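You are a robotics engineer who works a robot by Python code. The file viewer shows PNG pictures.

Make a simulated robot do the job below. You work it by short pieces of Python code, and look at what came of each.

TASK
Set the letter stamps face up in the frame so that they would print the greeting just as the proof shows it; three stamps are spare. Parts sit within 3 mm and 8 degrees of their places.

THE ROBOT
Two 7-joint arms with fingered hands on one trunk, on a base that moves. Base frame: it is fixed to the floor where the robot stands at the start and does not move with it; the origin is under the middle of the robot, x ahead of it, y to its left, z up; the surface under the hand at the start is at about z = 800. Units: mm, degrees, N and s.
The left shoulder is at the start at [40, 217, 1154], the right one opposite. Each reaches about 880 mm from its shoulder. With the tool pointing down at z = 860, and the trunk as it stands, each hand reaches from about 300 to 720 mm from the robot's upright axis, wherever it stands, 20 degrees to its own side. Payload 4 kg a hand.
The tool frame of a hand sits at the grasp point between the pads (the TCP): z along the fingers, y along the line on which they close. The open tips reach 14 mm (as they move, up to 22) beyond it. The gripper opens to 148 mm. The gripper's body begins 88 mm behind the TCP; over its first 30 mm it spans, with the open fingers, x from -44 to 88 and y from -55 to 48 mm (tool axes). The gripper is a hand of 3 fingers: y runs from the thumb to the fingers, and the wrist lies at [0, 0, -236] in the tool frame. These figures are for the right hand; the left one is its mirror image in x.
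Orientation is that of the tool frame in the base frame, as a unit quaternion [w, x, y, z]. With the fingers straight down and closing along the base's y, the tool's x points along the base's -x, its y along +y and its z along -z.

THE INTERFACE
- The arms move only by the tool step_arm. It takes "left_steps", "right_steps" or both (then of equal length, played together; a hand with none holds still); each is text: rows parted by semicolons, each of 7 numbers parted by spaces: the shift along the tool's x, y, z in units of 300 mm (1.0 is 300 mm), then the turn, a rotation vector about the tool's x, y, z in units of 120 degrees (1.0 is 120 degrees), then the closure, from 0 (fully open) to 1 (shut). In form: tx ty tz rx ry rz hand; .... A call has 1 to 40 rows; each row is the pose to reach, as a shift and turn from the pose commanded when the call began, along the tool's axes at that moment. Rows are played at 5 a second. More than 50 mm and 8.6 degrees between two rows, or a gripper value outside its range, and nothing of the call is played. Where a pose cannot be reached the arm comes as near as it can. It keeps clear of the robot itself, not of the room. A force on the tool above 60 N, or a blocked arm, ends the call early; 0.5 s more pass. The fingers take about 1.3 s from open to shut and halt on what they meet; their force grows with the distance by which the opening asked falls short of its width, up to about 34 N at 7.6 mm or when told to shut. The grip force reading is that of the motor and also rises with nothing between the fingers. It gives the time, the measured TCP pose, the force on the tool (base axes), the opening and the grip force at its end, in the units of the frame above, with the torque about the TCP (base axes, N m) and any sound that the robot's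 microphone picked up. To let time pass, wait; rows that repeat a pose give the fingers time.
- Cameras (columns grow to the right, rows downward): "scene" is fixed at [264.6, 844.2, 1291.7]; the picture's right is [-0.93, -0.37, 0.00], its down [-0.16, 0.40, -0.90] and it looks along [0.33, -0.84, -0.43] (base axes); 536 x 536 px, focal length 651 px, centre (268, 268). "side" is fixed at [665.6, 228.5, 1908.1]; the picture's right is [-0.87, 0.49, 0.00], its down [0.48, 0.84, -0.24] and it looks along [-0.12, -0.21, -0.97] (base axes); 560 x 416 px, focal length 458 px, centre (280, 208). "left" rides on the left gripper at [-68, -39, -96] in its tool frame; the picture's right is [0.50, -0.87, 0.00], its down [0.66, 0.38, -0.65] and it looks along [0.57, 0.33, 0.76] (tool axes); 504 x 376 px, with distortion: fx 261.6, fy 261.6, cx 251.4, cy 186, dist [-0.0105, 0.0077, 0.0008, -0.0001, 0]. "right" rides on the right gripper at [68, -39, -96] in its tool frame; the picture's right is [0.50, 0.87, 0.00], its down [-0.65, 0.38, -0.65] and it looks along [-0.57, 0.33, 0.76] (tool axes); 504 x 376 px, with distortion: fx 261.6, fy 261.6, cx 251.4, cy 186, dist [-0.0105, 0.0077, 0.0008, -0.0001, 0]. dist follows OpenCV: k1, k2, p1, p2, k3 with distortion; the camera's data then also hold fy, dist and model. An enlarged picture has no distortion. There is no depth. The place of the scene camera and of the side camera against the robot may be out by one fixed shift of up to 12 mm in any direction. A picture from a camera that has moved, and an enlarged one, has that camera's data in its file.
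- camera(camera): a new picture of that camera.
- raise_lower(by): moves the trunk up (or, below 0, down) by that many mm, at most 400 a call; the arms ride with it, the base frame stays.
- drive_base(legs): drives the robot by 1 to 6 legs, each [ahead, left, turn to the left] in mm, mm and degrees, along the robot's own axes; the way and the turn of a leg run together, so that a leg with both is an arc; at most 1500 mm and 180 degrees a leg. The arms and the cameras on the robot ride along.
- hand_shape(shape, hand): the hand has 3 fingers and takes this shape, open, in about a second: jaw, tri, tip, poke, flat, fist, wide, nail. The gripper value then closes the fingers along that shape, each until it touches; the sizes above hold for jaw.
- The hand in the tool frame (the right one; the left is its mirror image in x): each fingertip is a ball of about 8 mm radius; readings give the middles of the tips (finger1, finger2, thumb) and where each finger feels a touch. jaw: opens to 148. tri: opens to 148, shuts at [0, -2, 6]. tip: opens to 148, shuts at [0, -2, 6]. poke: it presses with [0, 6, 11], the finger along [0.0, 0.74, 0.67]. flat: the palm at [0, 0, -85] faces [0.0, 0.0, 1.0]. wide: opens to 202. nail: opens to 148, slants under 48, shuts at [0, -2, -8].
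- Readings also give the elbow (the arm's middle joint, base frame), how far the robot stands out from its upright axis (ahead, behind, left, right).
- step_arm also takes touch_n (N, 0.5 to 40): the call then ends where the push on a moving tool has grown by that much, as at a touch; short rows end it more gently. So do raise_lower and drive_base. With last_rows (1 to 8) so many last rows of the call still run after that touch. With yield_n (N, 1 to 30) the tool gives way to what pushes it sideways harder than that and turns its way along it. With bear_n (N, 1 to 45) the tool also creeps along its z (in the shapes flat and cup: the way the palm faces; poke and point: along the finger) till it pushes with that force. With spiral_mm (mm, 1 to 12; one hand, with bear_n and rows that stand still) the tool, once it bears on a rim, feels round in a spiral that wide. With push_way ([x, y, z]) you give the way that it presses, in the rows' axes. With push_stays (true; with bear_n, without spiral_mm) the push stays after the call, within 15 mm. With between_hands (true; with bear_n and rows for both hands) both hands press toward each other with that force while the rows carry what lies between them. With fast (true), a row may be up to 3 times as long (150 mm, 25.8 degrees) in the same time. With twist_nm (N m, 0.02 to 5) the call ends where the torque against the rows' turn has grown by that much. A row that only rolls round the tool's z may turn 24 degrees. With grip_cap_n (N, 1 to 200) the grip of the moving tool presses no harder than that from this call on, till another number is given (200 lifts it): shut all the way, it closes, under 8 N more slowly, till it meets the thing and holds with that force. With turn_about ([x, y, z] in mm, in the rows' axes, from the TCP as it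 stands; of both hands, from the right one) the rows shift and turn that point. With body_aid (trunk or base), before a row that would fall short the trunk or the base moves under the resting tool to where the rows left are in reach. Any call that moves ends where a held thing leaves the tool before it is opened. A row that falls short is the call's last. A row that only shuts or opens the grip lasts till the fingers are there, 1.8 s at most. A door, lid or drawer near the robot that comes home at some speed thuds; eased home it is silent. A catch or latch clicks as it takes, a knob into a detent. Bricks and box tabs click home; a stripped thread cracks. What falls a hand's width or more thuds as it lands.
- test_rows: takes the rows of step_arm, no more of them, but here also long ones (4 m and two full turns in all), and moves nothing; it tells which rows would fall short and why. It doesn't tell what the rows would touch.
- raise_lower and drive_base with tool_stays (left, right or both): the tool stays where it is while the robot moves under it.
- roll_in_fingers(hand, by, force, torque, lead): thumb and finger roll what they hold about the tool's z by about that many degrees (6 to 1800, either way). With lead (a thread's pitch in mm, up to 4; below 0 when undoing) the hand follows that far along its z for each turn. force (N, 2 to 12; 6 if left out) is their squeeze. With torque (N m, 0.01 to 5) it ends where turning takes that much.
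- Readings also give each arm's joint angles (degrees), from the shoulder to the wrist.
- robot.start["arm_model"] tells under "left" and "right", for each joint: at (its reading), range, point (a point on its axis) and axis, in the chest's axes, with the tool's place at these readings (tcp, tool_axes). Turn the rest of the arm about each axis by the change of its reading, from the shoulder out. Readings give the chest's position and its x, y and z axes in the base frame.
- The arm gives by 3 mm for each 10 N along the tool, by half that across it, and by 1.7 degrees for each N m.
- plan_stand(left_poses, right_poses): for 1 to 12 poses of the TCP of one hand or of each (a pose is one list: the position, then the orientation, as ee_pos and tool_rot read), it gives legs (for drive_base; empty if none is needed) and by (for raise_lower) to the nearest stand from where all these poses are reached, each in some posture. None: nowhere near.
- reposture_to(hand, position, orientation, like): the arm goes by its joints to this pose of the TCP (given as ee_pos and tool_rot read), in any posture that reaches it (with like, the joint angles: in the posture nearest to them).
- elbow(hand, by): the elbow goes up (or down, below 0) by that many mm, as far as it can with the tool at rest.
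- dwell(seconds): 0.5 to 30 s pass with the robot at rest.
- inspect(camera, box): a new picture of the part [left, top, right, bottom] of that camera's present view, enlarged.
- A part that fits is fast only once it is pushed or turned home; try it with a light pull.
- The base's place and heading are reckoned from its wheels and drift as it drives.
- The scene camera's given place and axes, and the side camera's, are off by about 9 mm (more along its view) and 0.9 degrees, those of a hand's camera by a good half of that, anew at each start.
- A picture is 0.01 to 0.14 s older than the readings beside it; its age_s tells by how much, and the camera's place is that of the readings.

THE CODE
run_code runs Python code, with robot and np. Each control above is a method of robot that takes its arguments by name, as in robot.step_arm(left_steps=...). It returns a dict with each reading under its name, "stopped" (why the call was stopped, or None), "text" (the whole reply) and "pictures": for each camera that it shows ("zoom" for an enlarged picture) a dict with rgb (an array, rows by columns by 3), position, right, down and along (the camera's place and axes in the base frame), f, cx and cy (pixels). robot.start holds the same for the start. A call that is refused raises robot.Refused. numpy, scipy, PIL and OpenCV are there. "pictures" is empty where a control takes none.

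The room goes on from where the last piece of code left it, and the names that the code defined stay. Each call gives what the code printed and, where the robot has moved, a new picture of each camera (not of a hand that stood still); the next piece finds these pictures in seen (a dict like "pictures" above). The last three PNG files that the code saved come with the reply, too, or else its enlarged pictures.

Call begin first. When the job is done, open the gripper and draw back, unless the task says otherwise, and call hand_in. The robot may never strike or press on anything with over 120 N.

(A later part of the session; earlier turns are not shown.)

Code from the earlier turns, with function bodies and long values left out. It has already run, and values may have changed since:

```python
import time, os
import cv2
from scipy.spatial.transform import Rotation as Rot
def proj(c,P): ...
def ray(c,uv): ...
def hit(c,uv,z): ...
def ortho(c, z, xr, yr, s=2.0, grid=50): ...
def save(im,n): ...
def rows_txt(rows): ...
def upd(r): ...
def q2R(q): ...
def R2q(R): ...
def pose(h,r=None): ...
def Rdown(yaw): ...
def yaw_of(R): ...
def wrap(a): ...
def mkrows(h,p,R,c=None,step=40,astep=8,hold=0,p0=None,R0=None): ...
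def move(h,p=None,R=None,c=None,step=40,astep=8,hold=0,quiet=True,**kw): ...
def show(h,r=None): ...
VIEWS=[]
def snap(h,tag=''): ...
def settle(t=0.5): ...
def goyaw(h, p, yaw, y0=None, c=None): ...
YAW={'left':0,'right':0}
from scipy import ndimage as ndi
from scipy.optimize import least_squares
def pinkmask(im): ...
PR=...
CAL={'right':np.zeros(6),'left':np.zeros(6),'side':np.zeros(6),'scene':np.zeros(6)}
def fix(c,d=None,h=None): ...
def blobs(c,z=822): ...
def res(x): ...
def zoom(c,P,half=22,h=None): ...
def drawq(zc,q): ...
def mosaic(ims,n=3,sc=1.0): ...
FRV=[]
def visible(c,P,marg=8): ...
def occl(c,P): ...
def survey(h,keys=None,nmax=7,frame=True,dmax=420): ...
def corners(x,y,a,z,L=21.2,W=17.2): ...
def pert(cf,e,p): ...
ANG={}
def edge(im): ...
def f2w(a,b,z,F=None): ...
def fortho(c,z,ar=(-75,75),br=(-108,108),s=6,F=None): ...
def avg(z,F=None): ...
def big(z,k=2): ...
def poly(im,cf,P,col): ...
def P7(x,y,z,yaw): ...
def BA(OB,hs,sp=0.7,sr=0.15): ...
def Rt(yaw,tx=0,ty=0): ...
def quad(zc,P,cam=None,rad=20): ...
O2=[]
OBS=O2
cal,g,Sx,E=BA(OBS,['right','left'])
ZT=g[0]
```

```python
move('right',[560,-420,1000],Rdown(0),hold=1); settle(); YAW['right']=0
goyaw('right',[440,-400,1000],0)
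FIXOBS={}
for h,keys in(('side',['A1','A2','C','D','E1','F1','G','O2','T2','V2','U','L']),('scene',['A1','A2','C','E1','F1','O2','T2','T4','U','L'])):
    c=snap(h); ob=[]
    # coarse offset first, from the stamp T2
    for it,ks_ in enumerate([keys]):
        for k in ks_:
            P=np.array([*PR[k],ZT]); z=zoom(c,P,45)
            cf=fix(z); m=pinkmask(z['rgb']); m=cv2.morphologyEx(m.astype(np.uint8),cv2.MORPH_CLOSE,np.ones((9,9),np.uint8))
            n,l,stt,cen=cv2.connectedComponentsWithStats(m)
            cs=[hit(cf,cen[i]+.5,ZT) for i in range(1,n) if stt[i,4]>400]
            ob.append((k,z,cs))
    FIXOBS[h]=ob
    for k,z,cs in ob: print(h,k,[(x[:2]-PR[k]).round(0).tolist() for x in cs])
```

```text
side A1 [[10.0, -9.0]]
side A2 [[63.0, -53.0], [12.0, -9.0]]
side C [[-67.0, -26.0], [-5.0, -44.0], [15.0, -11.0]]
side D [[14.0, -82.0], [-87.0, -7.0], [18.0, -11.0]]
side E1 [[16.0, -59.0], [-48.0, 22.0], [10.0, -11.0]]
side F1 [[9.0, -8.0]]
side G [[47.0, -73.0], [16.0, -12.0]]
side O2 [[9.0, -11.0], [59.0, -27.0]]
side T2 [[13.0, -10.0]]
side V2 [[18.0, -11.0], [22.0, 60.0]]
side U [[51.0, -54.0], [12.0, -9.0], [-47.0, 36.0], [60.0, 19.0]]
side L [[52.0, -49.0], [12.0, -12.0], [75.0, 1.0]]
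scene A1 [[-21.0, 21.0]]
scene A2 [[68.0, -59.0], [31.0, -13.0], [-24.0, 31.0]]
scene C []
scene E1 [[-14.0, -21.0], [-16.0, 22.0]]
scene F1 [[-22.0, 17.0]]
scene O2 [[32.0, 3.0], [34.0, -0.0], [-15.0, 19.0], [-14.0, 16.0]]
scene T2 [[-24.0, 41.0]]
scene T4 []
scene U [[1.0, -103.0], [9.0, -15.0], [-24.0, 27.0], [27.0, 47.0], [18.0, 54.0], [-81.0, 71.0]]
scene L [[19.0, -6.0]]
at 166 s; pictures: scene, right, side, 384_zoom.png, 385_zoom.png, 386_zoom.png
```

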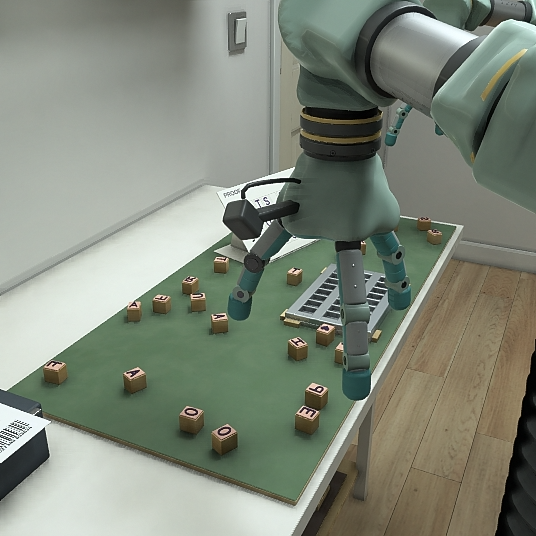

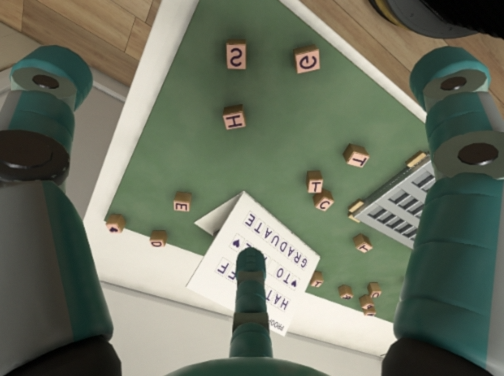

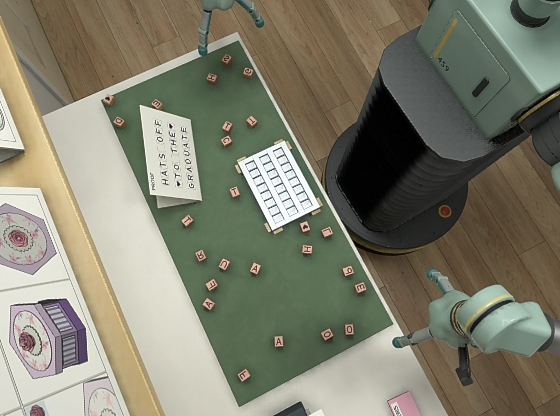

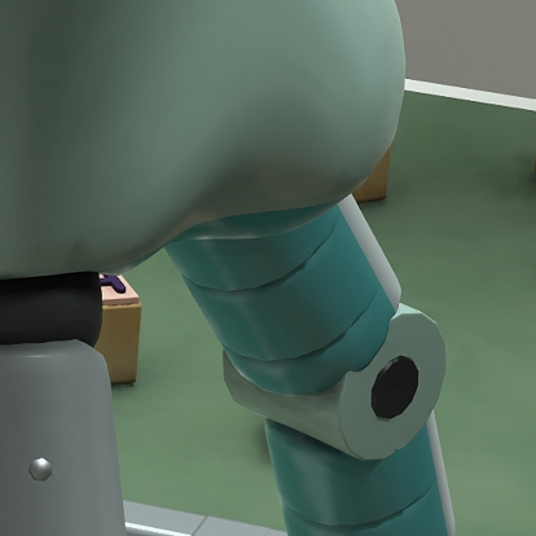

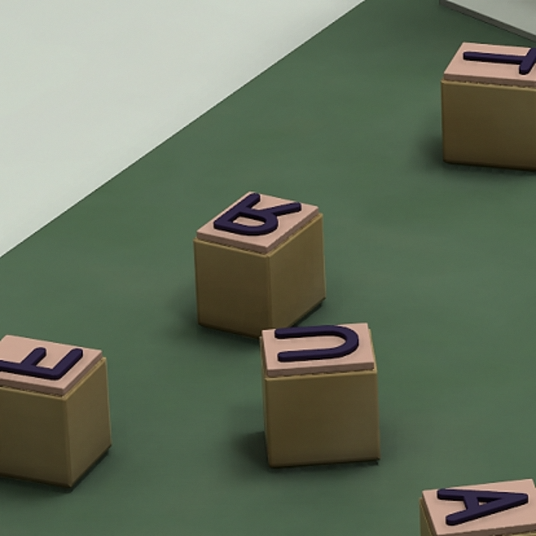

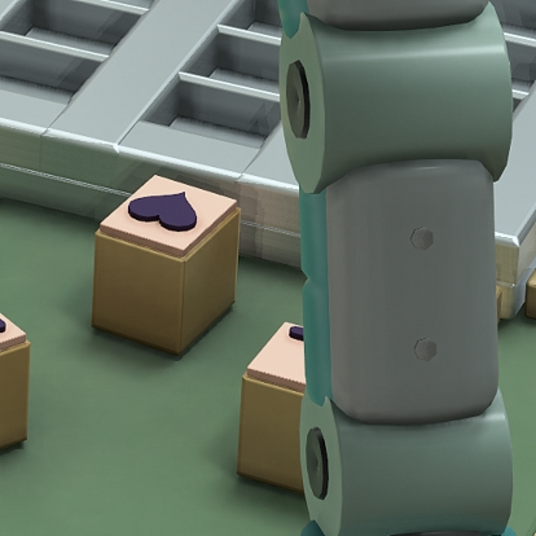

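```python
for h,off in(('side',(13,-10)),('scene',(-20,25))):
    ob=[]
    for k,z,cs in FIXOBS[h]:
        cs=[x for x in cs if np.linalg.norm(x[:2]-PR[k]-off)<18]
        if not cs: continue
        P=np.mean(cs,0); q=quad(z,P,cam=fix(z,np.zeros(6)))
        if q and q['q']>0.3: ob.append((k,z,proj(fix(z,np.zeros(6)),[*q['c'],ZT])))
    def res(x): return np.r_[np.ravel([(proj(fix(z,x),[*PR[k],ZT])-uv)*1000/z['f'] for k,z,uv in ob])/0.5,x[:3]/15,x[3:]/1]
    s=least_squares(res,np.zeros(6)); CAL[h]=s.x; print(h,len(ob),s.x,np.std(s.fun[:-6])*.5)
c=snap('side'); ims=[]; SIDE0={}
for k in PR:
    P=[*PR[k],ZT]; z=zoom(c,P,20); q=quad(z,P)
    if q:
        if k not in Sx: PR[k]=tuple(q['c']); ANG[k]=q['ang']
        SIDE0[k]=(q['c'],q['ang'])
    im=fortho(fix(z),ZT,(-14,14),(-14,14),6,F=[*PR[k],ANG[k]]); cv2.putText(im,'%s %.0f'%(k,ANG[k]),(2,14),0,0.5,(255,255,0),1); ims.append(im)
    print(k,np.round(PR[k],1),round(ANG[k],1),q and (q['c']-PR[k]).round(1))
save(mosaic(ims,7),'m.png')
```

```text
side 12 [-0.32  4.83 -1.51  0.09  0.86  0.43] 0.2050161694261639
scene 1 [-3.91 -7.51  1.55  0.44 -0.21  0.08] 0.001419165055338358
F1 [782.2 297.2] 3.7 [ 0.1 -0. ]
A1 [679.  273.4] 63.2 [ 0.1 -0.1]
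O1 [576.2 315.5] -0.6 [-0.  -0.1]
O2 [526.7 331.5] 62.0 [ 0.1 -0. ]
E1 [453.7 264.7] -8.9 [-0.  -0.1]
P [458.3 217.3] -10.5 [-0.1 -0.1]
H1 [515.6 125.5] -36.3 [-0.1 -0.2]
L [452.4 113.3] -6.2 [-0.1 -0.2]
V1 [492.   75.5] 79.7 [-0.1 -0.1]
A2 [644.2 103.4] 35.9 [-0.  -0.2]
U [703.   58.1] 31.7 [-0.1 -0.2]
F2 [751.1  85.5] 4.0 [ 0.1 -0.1]
A3 [777.5 120.8] -64.4 [0. 0.]
R [741.2  12.2] 87.0 [0. 0.]
T1 [729.9 -79.2] 11.6 [-0.3  0.2]
T2 [596.7 -85.2] 83.3 [-0.2  0.2]
C [ 550.4 -213.6] 2.5 [-0.3  0.5]
T3 [ 530. -247.] 32.7 [-0.3  0.7]
T4 [ 468.9 -228.5] -75.9 [-0.3  0.5]
H2 [ 499.7 -387.4] -48.7 [-0.4  0.6]
S [ 440.  -416.5] 28.9 [-0.5  0.4]
G [ 409.2 -354.7] -47.4 [-0.8  0.5]
E2 [ 657.2 -390.6] -68.4 [-0.2  0.7]
D [ 761.1 -394.3] -58.9 [0.4 0.2]
V2 [ 757.4 -464.9] 32.2 [0.4 0.1]
at 166 s; pictures: m.png
```

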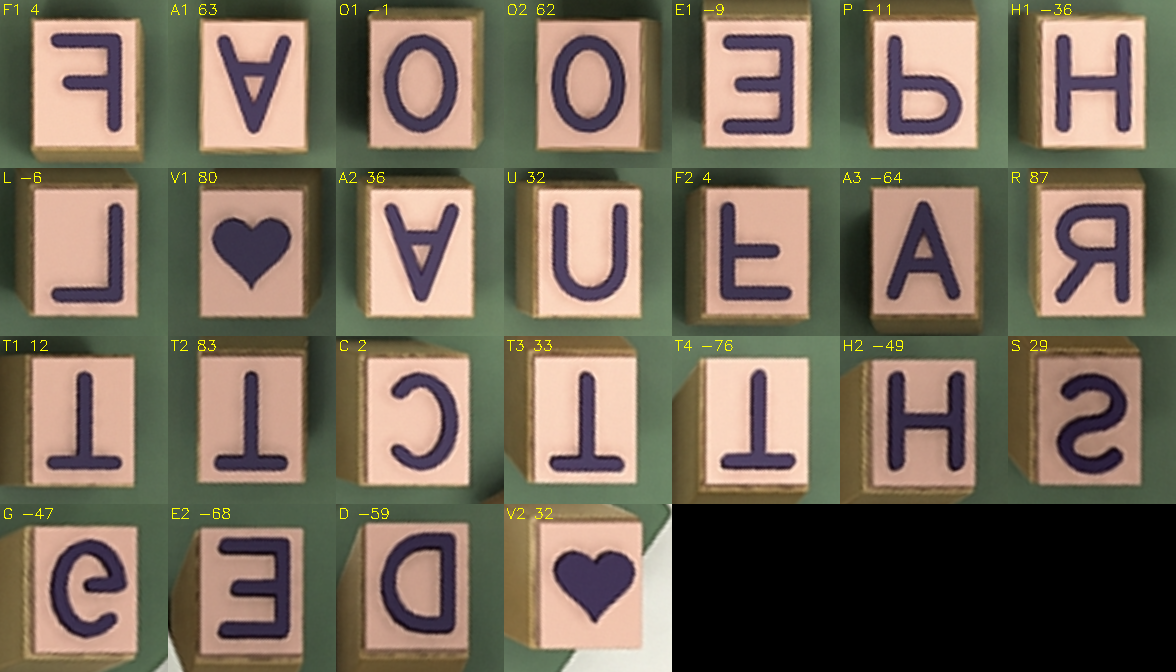

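```python
def down(h,dz,touch=2.5,step=2.0,c=None,**kw):
    p,R=pose(h); return move(h,p+[0,0,-dz],R,c=c,step=step,touch_n=touch,**kw)
for h,p,y in(('right',[480,-310],0),('left',[580,220],90)):
    goyaw(h,[*p,960],y,c=0.8); move(h,[*p,836],Rdown(y),hold=1); settle(); show(h)
    r=down(h,22,touch=2.0,step=1.0); r=settle(); show(h); print(r[h+'_mean force'],r[h+'_fingertips'])
    p0,R0=pose(h); move(h,p0+[0,0,1.0],R0,hold=2); r=settle(); show(h); print(r[h+'_mean force'],r[h+'_fingertips'])
    c=snap(h); z=zoom(c,R0.apply([0,0,6])+p0,32); cf=big(fix(z)); im=cf['rgb'].copy(); p0,R0=pose(h)
    for t in r[h+'_fingertips']:
        T=p0+R0.apply(t); uv=proj(cf,T); rad=8*cf['f']/((T-cf['position'])@cf['along']); cv2.circle(im,tuple(int(a) for a in uv),int(rad),(255,255,0),1)
    save(im,h+'.png')
    move(h,[*p,900],Rdown(y),hold=1)
```

```text
right p [ 478.7 -309.5  836. ] yaw -0.3 z [-0.  0. -1.] F [0.0, -0.1, 0.5] w 29.0 gf 0.1 J [79.3, 54.9, -88.1, 103.4, -129.4, 102.0, 107.4]
move right stopped: stopped in row 16 (right hand): the force on the tool changed by as much as was asked; the commanded pose now lies on the row's line, as far along as the tool got [479.1, -310.0, 823.0] [-0.4, 0.3, 0.0]
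right p [ 479.2 -310.1  822.9] yaw -0.3 z [-0.  0. -1.] F [0.1, -0.5, 0.7] w 29.5 gf 0.1 J [77.7, 54.6, -88.1, 102.7, -129.9, 100.5, 107.8]
[0.35, 0.14, 0.83] [[20.2, 12.1, 5.7], [-20.1, 11.1, 5.6], [0.7, -22.8, 6.1]]
right p [ 480.4 -310.7  824.5] yaw -0.3 z [-0.  0. -1.] F [0.7, 0.0, 0.1] w 29.8 gf 0.1 J [77.8, 54.7, -88.1, 102.8, -129.9, 100.6, 107.7]
[-0.01, -0.45, -0.01] [[20.2, 11.4, 6.2], [-20.1, 11.1, 5.6], [0.7, -22.8, 6.1]]
left p [579.1 218.1 835.8] yaw 90.0 z [ 0. -0. -1.] F [0.6, -0.7, 0.6] w 30.7 gf 0.0 J [86.9, 33.5, -98.3, 78.6, -119.4, 94.8, 16.9]
move left stopped: stopped in row 17 (left hand): the force on the tool changed by as much as was asked; the commanded pose now lies on the row's line, as far along as the tool got [580.4, 217.2, 823.0] [-0.2, 1.0, 1.5]
left p [580.2 217.4 823.1] yaw 90.0 z [ 0. -0. -1.] F [-0.1, 0.3, 1.2] w 30.7 gf 0.1 J [85.6, 33.2, -98.3, 77.9, -119.7, 93.7, 17.2]
[-0.04, 0.36, 2.13] [[-20.2, 10.9, 6.2], [20.0, 12.1, 6.2], [-0.2, -23.4, 5.8]]
left p [579.6 219.3 823.9] yaw 90.0 z [ 0.01 -0.   -1.  ] F [-0.5, -0.2, -0.1] w 30.9 gf 0.0 J [85.7, 33.3, -98.3, 78.1, -119.7, 93.7, 17.2]
[0.29, -0.12, -0.17] [[-20.3, 11.9, 6.4], [20.0, 12.1, 6.2], [-0.2, -23.4, 5.8]]
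at 189 s; pictures: scene, right, left, side, right.png, left.png
```

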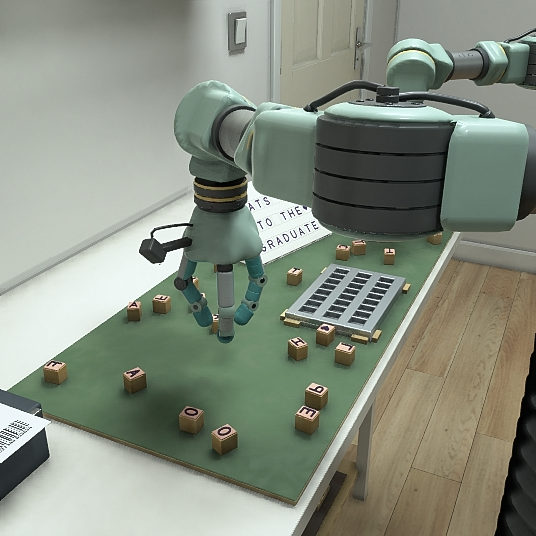

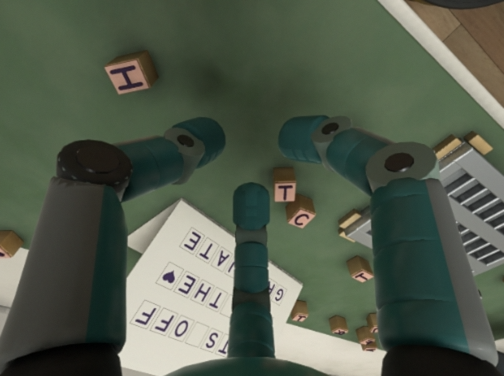

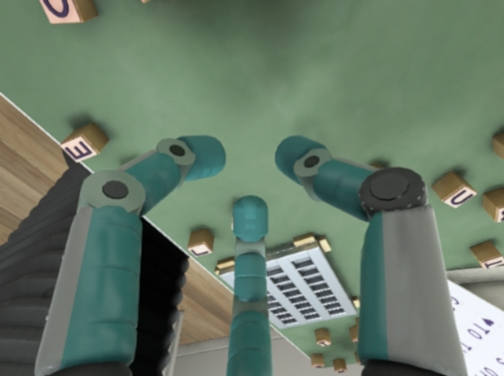

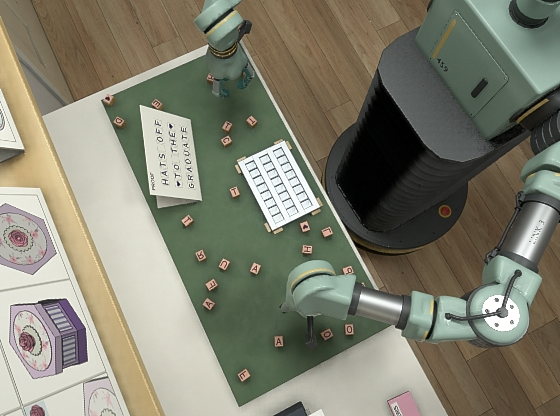

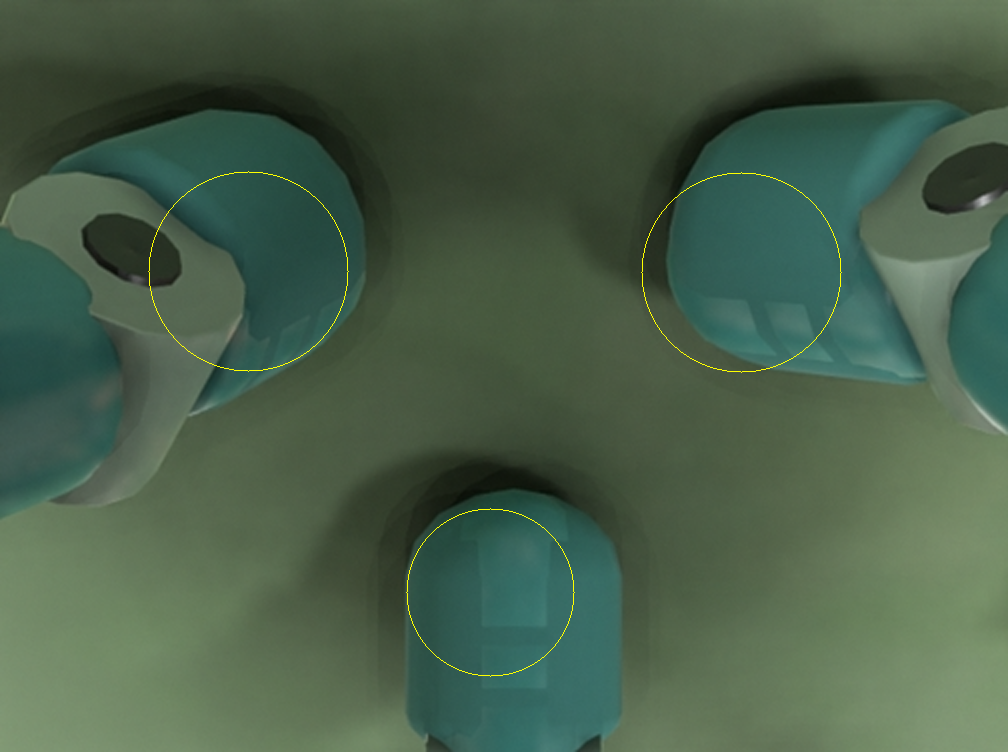

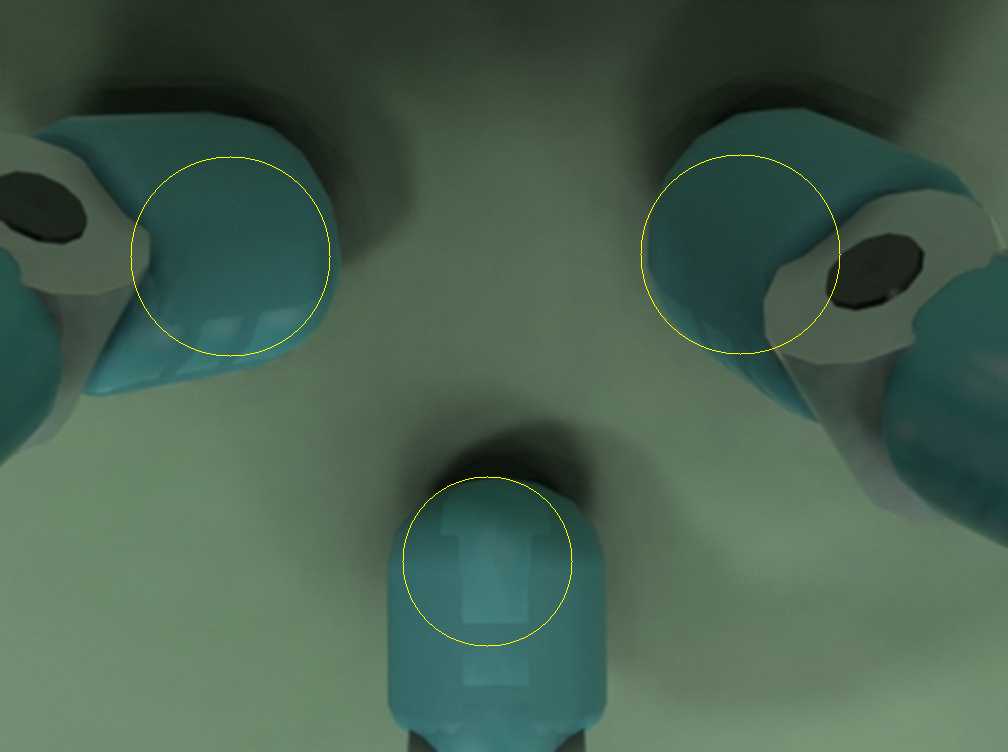

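```python
for v in VIEWS:
    if v['h'] in('left','right'):
        M=np.stack([v['right'],v['down'],v['along']],1)
        print(v['h'],v['R'].inv().apply(v['position']-v['p']),np.round(v['R'].inv().as_matrix()@M,3).T.ravel())
UP={k:ANG[k] for k in PR}
for k in ['A1','P','A2','F2','T1','T2','T3','T4','G']: UP[k]=wrap(ANG[k]+180)
print({k:round(float(v),1) for k,v in UP.items()})
```

```text
right [ 69.78 -38.45 -96.02] [ 0.5   0.87 -0.   -0.66  0.38 -0.65 -0.57  0.33  0.76]
right [ 69.6 -38.4 -96.1] [ 0.5   0.87 -0.   -0.66  0.38 -0.65 -0.56  0.33  0.76]
right [ 70.34 -41.45 -95.46] [ 0.5   0.87  0.   -0.65  0.38 -0.66 -0.57  0.33  0.76]
right [ 69.06 -40.5  -96.06] [ 0.5   0.87 -0.   -0.66  0.38 -0.66 -0.57  0.33  0.76]
right [ 67.19 -38.93 -95.4 ] [ 0.5   0.87 -0.   -0.66  0.38 -0.65 -0.56  0.33  0.76]
right [ 67.79 -39.53 -95.54] [ 0.5   0.87 -0.   -0.66  0.38 -0.65 -0.57  0.33  0.76]
right [ 66.29 -40.25 -94.77] [ 0.5   0.87 -0.   -0.66  0.38 -0.65 -0.57  0.33  0.76]
right [ 66.19 -39.04 -95.44] [ 0.5   0.86  0.   -0.66  0.38 -0.65 -0.56  0.33  0.76]
right [ 67.54 -39.64 -95.81] [ 0.5   0.86  0.   -0.65  0.38 -0.66 -0.57  0.33  0.76]
right [ 67.54 -39.64 -95.81] [ 0.5   0.86  0.   -0.65  0.38 -0.66 -0.57  0.33  0.76]
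right [ 67.54 -39.64 -95.81] [ 0.5   0.86  0.   -0.65  0.38 -0.66 -0.57  0.33  0.76]
right [ 67.56 -39.72 -95.6 ] [ 0.5   0.86 -0.   -0.65  0.38 -0.66 -0.57  0.33  0.75]
right [ 67.7  -38.02 -94.74] [ 0.5   0.87 -0.   -0.66  0.38 -0.65 -0.57  0.33  0.76]
right [ 67.78 -38.66 -94.99] [ 0.5   0.87  0.   -0.66  0.38 -0.65 -0.57  0.33  0.76]
right [ 68.32 -37.77 -97.35] [ 0.5   0.86 -0.   -0.66  0.38 -0.65 -0.56  0.33  0.76]
right [ 67.55 -37.72 -95.47] [ 0.5   0.86  0.   -0.66  0.38 -0.65 -0.56  0.33  0.76]
right [ 68.53 -38.05 -94.54] [ 0.5   0.87  0.   -0.65  0.38 -0.66 -0.57  0.33  0.76]
right [ 70.97 -41.03 -96.7 ] [ 0.5   0.86 -0.   -0.66  0.38 -0.65 -0.56  0.33  0.76]
right [ 68.89 -40.76 -95.94] [ 0.5   0.87 -0.   -0.66  0.38 -0.65 -0.57  0.33  0.76]
left [-68.36 -37.93 -94.89] [ 0.5  -0.87 -0.    0.66  0.38 -0.65  0.57  0.33  0.76]
left [-70.62 -39.21 -96.39] [ 0.5  -0.87 -0.    0.66  0.38 -0.65  0.57  0.33  0.76]
left [-67.6  -37.47 -96.29] [ 0.5  -0.87 -0.    0.65  0.38 -0.65  0.57  0.33  0.76]
left [-69.35 -39.55 -97.26] [ 0.5  -0.86 -0.    0.66  0.38 -0.65  0.57  0.33  0.76]
left [-67.82 -37.88 -96.3 ] [ 0.5  -0.87 -0.    0.66  0.38 -0.65  0.56  0.33  0.76]
left [-68.22 -39.87 -96.43] [ 0.5  -0.86  0.    0.66  0.38 -0.65  0.56  0.33  0.76]
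left [-68.8  -38.26 -96.16] [ 0.5  -0.87 -0.    0.66  0.38 -0.66  0.57  0.33  0.76]
left [-67.72 -38.57 -96.09] [ 0.5  -0.86 -0.    0.65  0.38 -0.66  0.57  0.33  0.75]
left [-67.25 -40.31 -94.99] [ 0.5  -0.87  0.    0.66  0.38 -0.65  0.57  0.33  0.76]
left [-67.14 -42.38 -95.99] [ 0.5  -0.86 -0.    0.65  0.38 -0.66  0.57  0.33  0.76]
left [-67.28 -37.84 -96.78] [ 0.5  -0.87  0.    0.66  0.38 -0.65  0.56  0.33  0.76]
left [-67.63 -39.95 -96.31] [ 0.5  -0.87  0.    0.65  0.38 -0.66  0.57  0.33  0.76]
left [-66.07 -40.1  -95.6 ] [ 0.5  -0.86  0.    0.66  0.38 -0.65  0.57  0.33  0.76]
right [ 68.75 -39.78 -97.31] [ 0.5   0.87  0.   -0.65  0.38 -0.66 -0.57  0.33  0.76]
right [ 68.52 -40.51 -96.54] [ 0.5   0.87 -0.   -0.66  0.38 -0.65 -0.57  0.33  0.76]
right [ 68.08 -40.61 -94.51] [ 0.5   0.87 -0.   -0.66  0.38 -0.65 -0.57  0.33  0.76]
right [ 70.63 -37.72 -95.49] [ 0.5   0.87  0.   -0.66  0.38 -0.65 -0.57  0.33  0.76]
right [ 68.07 -39.24 -95.04] [ 0.5   0.87 -0.   -0.66  0.38 -0.66 -0.57  0.33  0.76]
right [ 69.54 -38.61 -96.47] [ 0.5   0.87 -0.   -0.66  0.38 -0.65 -0.56  0.33  0.76]
right [ 69.54 -38.61 -96.47] [ 0.5   0.87 -0.   -0.66  0.38 -0.65 -0.56  0.33  0.76]
right [ 69.76 -38.02 -95.16] [ 0.5   0.87  0.   -0.66  0.38 -0.65 -0.57  0.33  0.76]
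left [-67.83 -39.65 -96.77] [ 0.5  -0.87  0.    0.66  0.38 -0.66  0.57  0.33  0.76]
{'F1': 3.7, 'A1': -116.8, 'O1': -0.6, 'O2': 62.0, 'E1': -8.9, 'P': 169.5, 'H1': -36.3, 'L': -6.2, 'V1': 79.7, 'A2': -144.1, 'U': 31.7, 'F2': -176.0, 'A3': -64.4, 'R': 87.0, 'T1': -168.4, 'T2': -96.7, 'C': 2.5, 'T3': -147.3, 'T4': 104.1, 'H2': -48.7, 'S': 28.9, 'G': 132.6, 'E2': -68.4, 'D': -58.9, 'V2': 32.2}
at 189 s; pictures: none, as the robot has not moved
```

```python
FC=[(vi,pert(fix(z),E[vi],z['p'])) for vi,z in FRV if vi in E and z is not None]
print([vi for vi,_ in FC])
for zz in np.arange(822,825.1,0.5):
    im,e=avg(zz); print(zz,round(e[:,150:-150].mean(1).var(),1),round(e[120:-120].mean(0).var(),1),end='; ')
im,e=avg(823.4); gI=im.astype(float).mean(-1); print()
for row in(-39,0,39):
    pr=gI[int((75-row-9)*6):int((75-row+9)*6)].mean(0); out=[]
    for j in range(-3,4):
        u=int((108-j*21.5)*6); w=pr[u-6:u+7]-pr[u-6:u+7].min(); w=w**3; out.append(108-((np.arange(u-6,u+7)+.5)*w).sum()/w.sum()/6-j*21.5)
    print(row,np.round(out,2))
ims=[]
for vi,c in FC:
    im=fortho(c,823.4,(-16,16),(-35,13) if c['position'][1]<100 and (fortho(c,823.4,(-16,16),(-35,13),2).sum(-1)>0).mean()>.9 else (8,56),10)
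    if (im.sum(-1)>0).mean()<0.8: continue
    for a in(-12,12): cv2.line(im,(0,int((16-a)*10)),(25,int((16-a)*10)),(255,255,0),1); cv2.line(im,(220,int((16-a)*10)),(250,int((16-a)*10)),(255,255,0),1)
    for u in(130,345): cv2.line(im,(u,0),(u,45),(255,0,0),1); cv2.line(im,(u,150),(u,170),(255,0,0),1)
    cv2.putText(im,'%d %s'%(vi,(c['position']-[493,-49,823]).round(0)),(2,14),0,0.5,(255,255,0),1); ims.append(im)
save(mosaic(ims,3),'m.png')
```

```text
[10, 10, 12, 12, 13, 13, 14, 15, 16, 16, 17, 17, 18, 21, 21, 22, 22, 23, 23, 25, 25]
822.0 118.6 54.3; 822.5 137.9 66.2; 823.0 154.3 74.0; 823.5 160.9 72.5; 824.0 159.7 66.1; 824.5 147.8 57.5; 825.0 130.2 47.3; 
-39 [-0.   -0.07 -0.1  -0.14 -0.14 -0.2  -0.22]
0 [-0.05 -0.08 -0.11 -0.15 -0.18 -0.21 -0.26]
39 [-0.07 -0.11 -0.16 -0.17 -0.21 -0.25 -0.28]
at 189 s; pictures: none, as the robot has not moved
```

```python
FR=np.array([493.07,-49.72,-3.18]); ZF=823.4
NS=[0]
def out(im):
    NS[0]+=1; save(im,'v%04d.png'%NS[0])
print(len(ims)); out(mosaic(ims,3))
```

```text
20
at 189 s; pictures: none, as the robot has not moved
```

```python
def pic(im):
    NS[0]+=1; save(im,'v%04d.png'%NS[0])
pic(mosaic([ims[i] for i in (0,2,4,6,7,8,10,12,13,15,17,19)],3))
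print(os.getcwd(), sorted(os.listdir('.'))[-8:])
```

```text
/workdir/runs/start0 ['pics', 'printed.txt', 'right.png', 'v0001.png', 'v0002.png', 'z.png', 'z1.png', 'z2.png']
at 189 s; pictures: v0002.png
```

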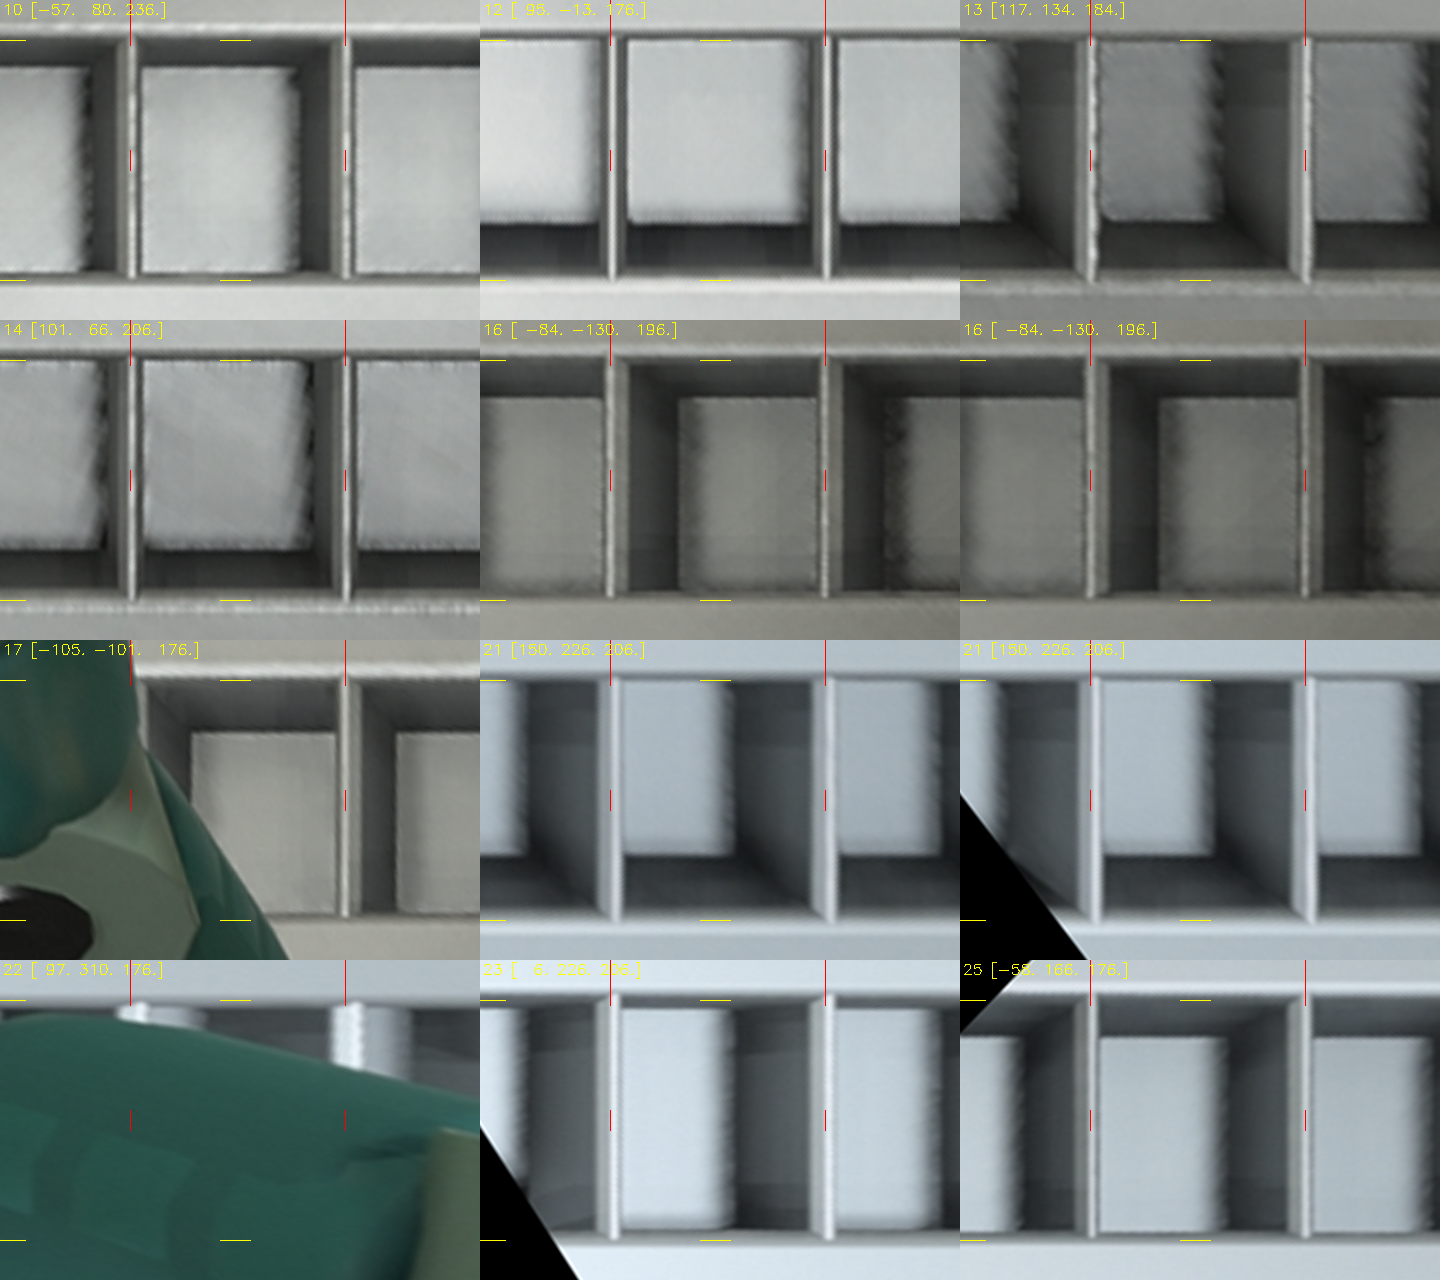

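```python
goyaw('left',[480,330,980],90)
goyaw('right',[500,-440,980],20,c=0)
c=snap('right'); cs=snap('side')
zA=zoom(cs,[700,-235,860],135); zB=zoom(c,[700,-280,870],140)
save(big(zA)['rgb'],'a1.png'); save(big(zB)['rgb'],'a2.png')
zC=zoom(cs,[200,0,700],330); save(big(zC)['rgb'],'a3.png')
```

```text
at 194 s; pictures: scene, right, left, side, a1.png, a2.png, a3.png
```

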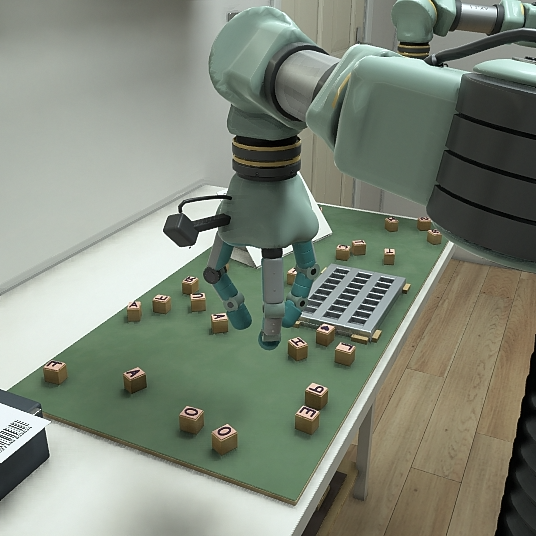

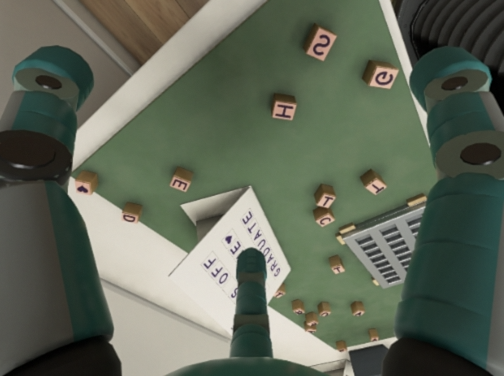

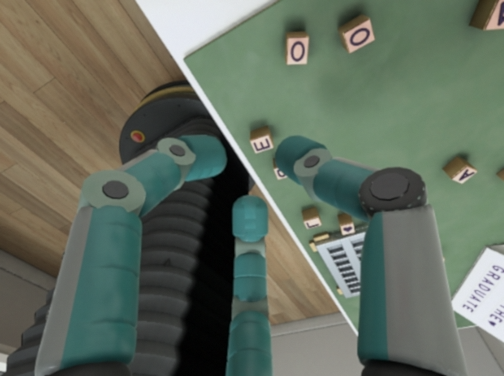

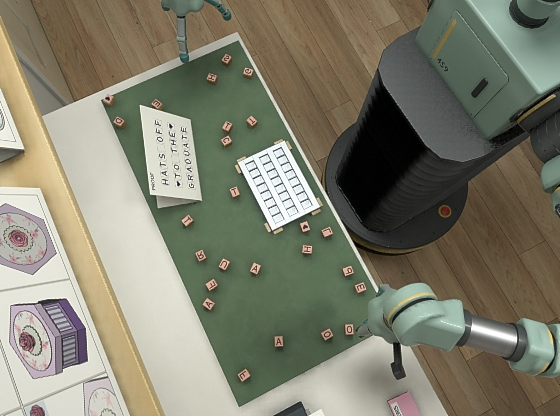

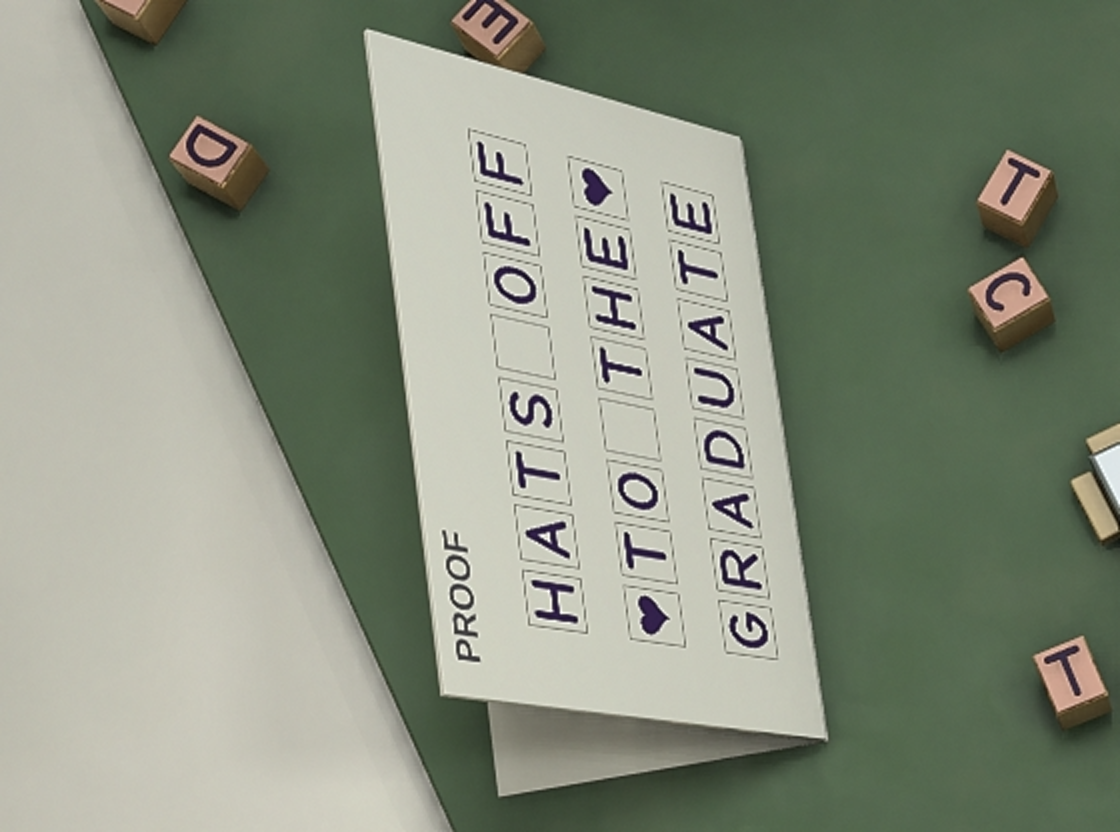

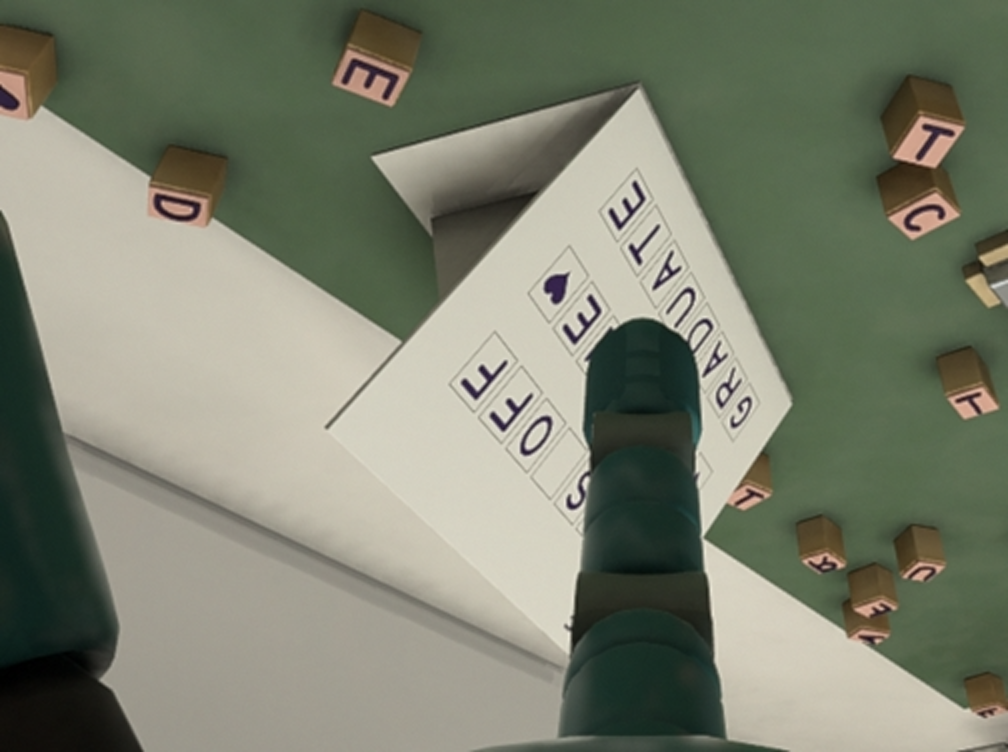

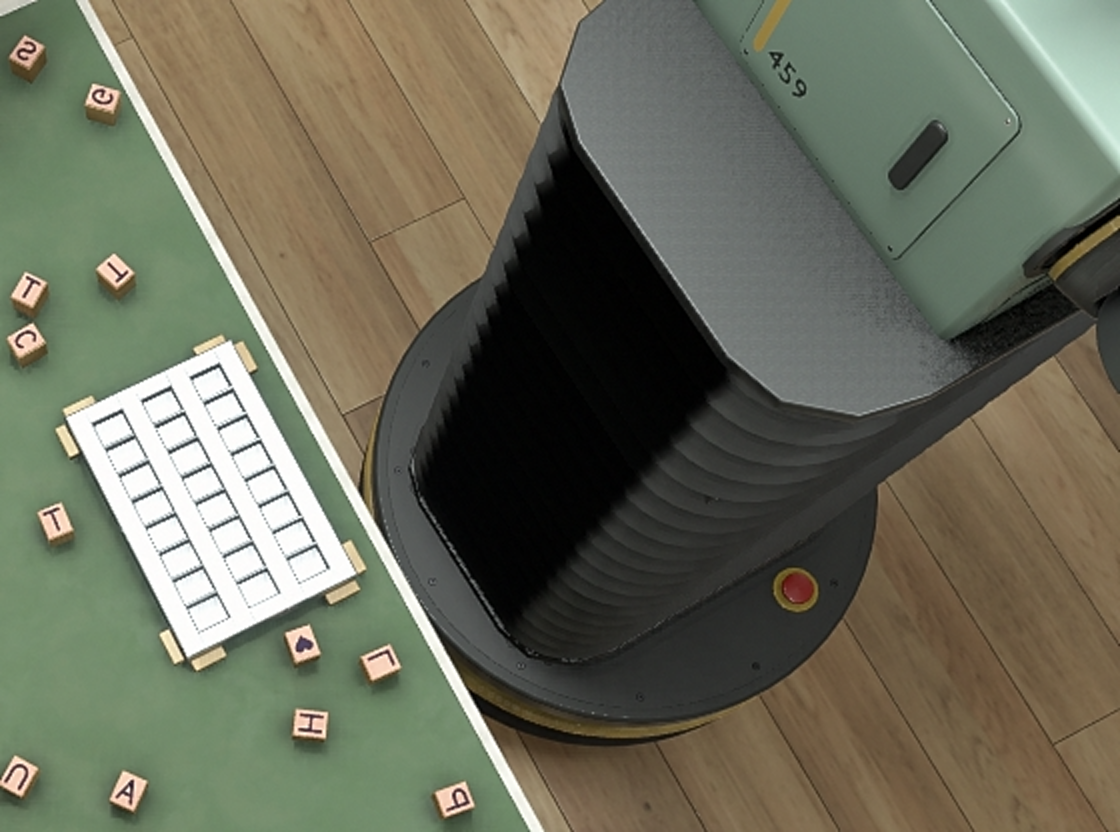

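```python
def tri(obs):
    A=np.zeros((3,3)); b=np.zeros(3)
    for c,uv in obs:
        d=ray(c,uv); M=np.eye(3)-np.outer(d,d); A+=M; b+=M@c['position']
    return np.linalg.solve(A,b)
a=big(fix(zA)); b=big(fix(zB)); cc=big(fix(zC))
TR=tri([(a,(366,30)),(b,(328,428))]); BR=tri([(a,(741,137)),(b,(640,84))]); BL=tri([(a,(827,741)),(b,(791,402))])
TL=hit(a,(442,694),TR[2]); KL=hit(a,(500,797),810); KR=hit(b,(372,157),810)
print(TR,BR,BL,TL,KL,KR)
for z in(800,850,900,950,1000): print(z,hit(cc,(578,148),z),hit(cc,(728,355),z),hit(cc,(858,415),z))
for z in(150,200,250,300,350): print(z,hit(cc,(420,500),z),hit(cc,(512,640),z))
print('table edge',[hit(cc,uv,802).round(0) for uv in((88,0),(541,830))])
for k in('T1','E2','D'):
    P=np.array(PR[k]); t=np.linspace(0,1,50)[:,None]
    for n,(A_,B_) in dict(L=(BL,TL),R=(BR,TR),T=(TL,TR),bL=(BL,KL),bR=(BR,KR)).items():
        Q=A_+(B_-A_)*t; d=np.linalg.norm(Q[:,:2]-P,axis=1); print(k,n,d.min().round(0),Q[d.argmin()].round(0),end=' | ')
    print()
def test(h,p,R,p0=None):
    p0,R0=pose(h); d=R0.inv().apply(np.array(p,float)-p0); rv=np.degrees((R0.inv()*R).as_rotvec())
    return robot.test_rows(**{h+'_steps':rows_txt([list(d/300)+list(rv/120)+[0.8]])})['text']
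for d in(0,80,120,160):
    for y in(0,170): print(d,y,test('right',[452-d,-60,850],Rdown(y)))
for x in(600,630,660,680): print(x,test('right',[x,-217,832],Rdown(0)))
```

```text
[ 693.22 -350.82  925.99] [ 601.46 -318.43  810.94] [ 677.12 -110.99  810.42] [ 768.32 -144.52  925.99] [ 779.18 -147.64  810.  ] [ 705.11 -355.04  810.  ]
800 [ 108.5  -154.75  800.  ] [104.63  41.18 800.  ] [ 48.5  127.19 800.  ]
850 [ 133.76 -137.28  850.  ] [130.06  49.82 850.  ] [ 76.46 131.95 850.  ]
900 [ 159.01 -119.8   900.  ] [155.49  58.46 900.  ] [104.43 136.71 900.  ]
950 [ 184.27 -102.32  950.  ] [180.92  67.1  950.  ] [132.39 141.47 950.  ]
1000 [ 209.52  -84.84 1000.  ] [ 206.35   75.75 1000.  ] [ 160.35  146.23 1000.  ]
150 [ 179.84 -100.34  150.  ] [176.73  89.2  150.  ]
200 [193.73 -90.87 200.  ] [190.71  93.28 200.  ]
250 [207.62 -81.39 250.  ] [204.69  97.36 250.  ]
300 [221.51 -71.92 300.  ] [218.67 101.44 300.  ]
350 [235.4  -62.45 350.  ] [232.65 105.52 350.  ]
table edge [array([ 371., -449.,  802.]), array([413., 264., 802.])]
T1 L 48.0 [ 712. -124.  855.] | T1 R 268.0 [ 641. -332.  860.] | T1 T 76.0 [ 768. -145.  926.] | T1 bL 48.0 [ 715. -124.  810.] | T1 bR 268.0 [ 640. -332.  811.] | 
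E2 L 269.0 [ 750. -138.  902.] | E2 R 50.0 [ 674. -344.  903.] | E2 T 54.0 [ 693. -351.  926.] | E2 bL 270.0 [ 748. -136.  810.] | E2 bR 49.0 [ 673. -344.  810.] | 
D L 250.0 [ 768. -145.  926.] | D R 81.0 [ 693. -351.  926.] | D T 81.0 [ 693. -351.  926.] | D bL 247.0 [ 779. -148.  810.] | D bR 68.0 [ 705. -355.  810.] | 
0 0 every row is in reach
right fingertips at the last pose, as now bent (base frame): [[382.0, -19.0, 844.0], [524.0, -19.0, 843.0], [453.0, -142.0, 844.0]]
0 170 every row is in reach
right fingertips at the last pose, as now bent (base frame): [[515.0, -113.0, 844.0], [376.0, -88.0, 844.0], [467.0, 21.0, 843.0]]
80 0 every row is in reach
right fingertips at the last pose, as now bent (base frame): [[302.0, -18.0, 844.0], [444.0, -19.0, 843.0], [372.0, -142.0, 844.0]]
80 170 every row is in reach
right fingertips at the last pose, as now bent (base frame): [[435.0, -112.0, 844.0], [296.0, -87.0, 844.0], [387.0, 21.0, 844.0]]
120 0 every row is in reach
right fingertips at the last pose, as now bent (base frame): [[262.0, -18.0, 844.0], [404.0, -19.0, 844.0], [332.0, -141.0, 844.0]]
120 170 every row is in reach
right fingertips at the last pose, as now bent (base frame): [[395.0, -112.0, 844.0], [256.0, -87.0, 844.0], [347.0, 21.0, 844.0]]
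160 0 every row is in reach
right fingertips at the last pose, as now bent (base frame): [[222.0, -18.0, 844.0], [364.0, -19.0, 844.0], [293.0, -141.0, 844.0]]
160 170 every row is in reach
right fingertips at the last pose, as now bent (base frame): [[355.0, -112.0, 844.0], [216.0, -87.0, 844.0], [307.0, 21.0, 844.0]]
600 every row is in reach
right fingertips at the last pose, as now bent (base frame): [[529.0, -176.0, 826.0], [671.0, -177.0, 825.0], [600.0, -299.0, 826.0]]
630 every row is in reach
right fingertips at the last pose, as now bent (base frame): [[559.0, -176.0, 826.0], [701.0, -177.0, 825.0], [630.0, -299.0, 826.0]]
660 every row is in reach
right fingertips at the last pose, as now bent (base frame): [[589.0, -176.0, 826.0], [731.0, -177.0, 825.0], [660.0, -300.0, 826.0]]
680 every row is in reach
right fingertips at the last pose, as now bent (base frame): [[609.0, -176.0, 826.0], [751.0, -177.0, 825.0], [680.0, -300.0, 826.0]]
at 194 s; pictures: scene, side
```

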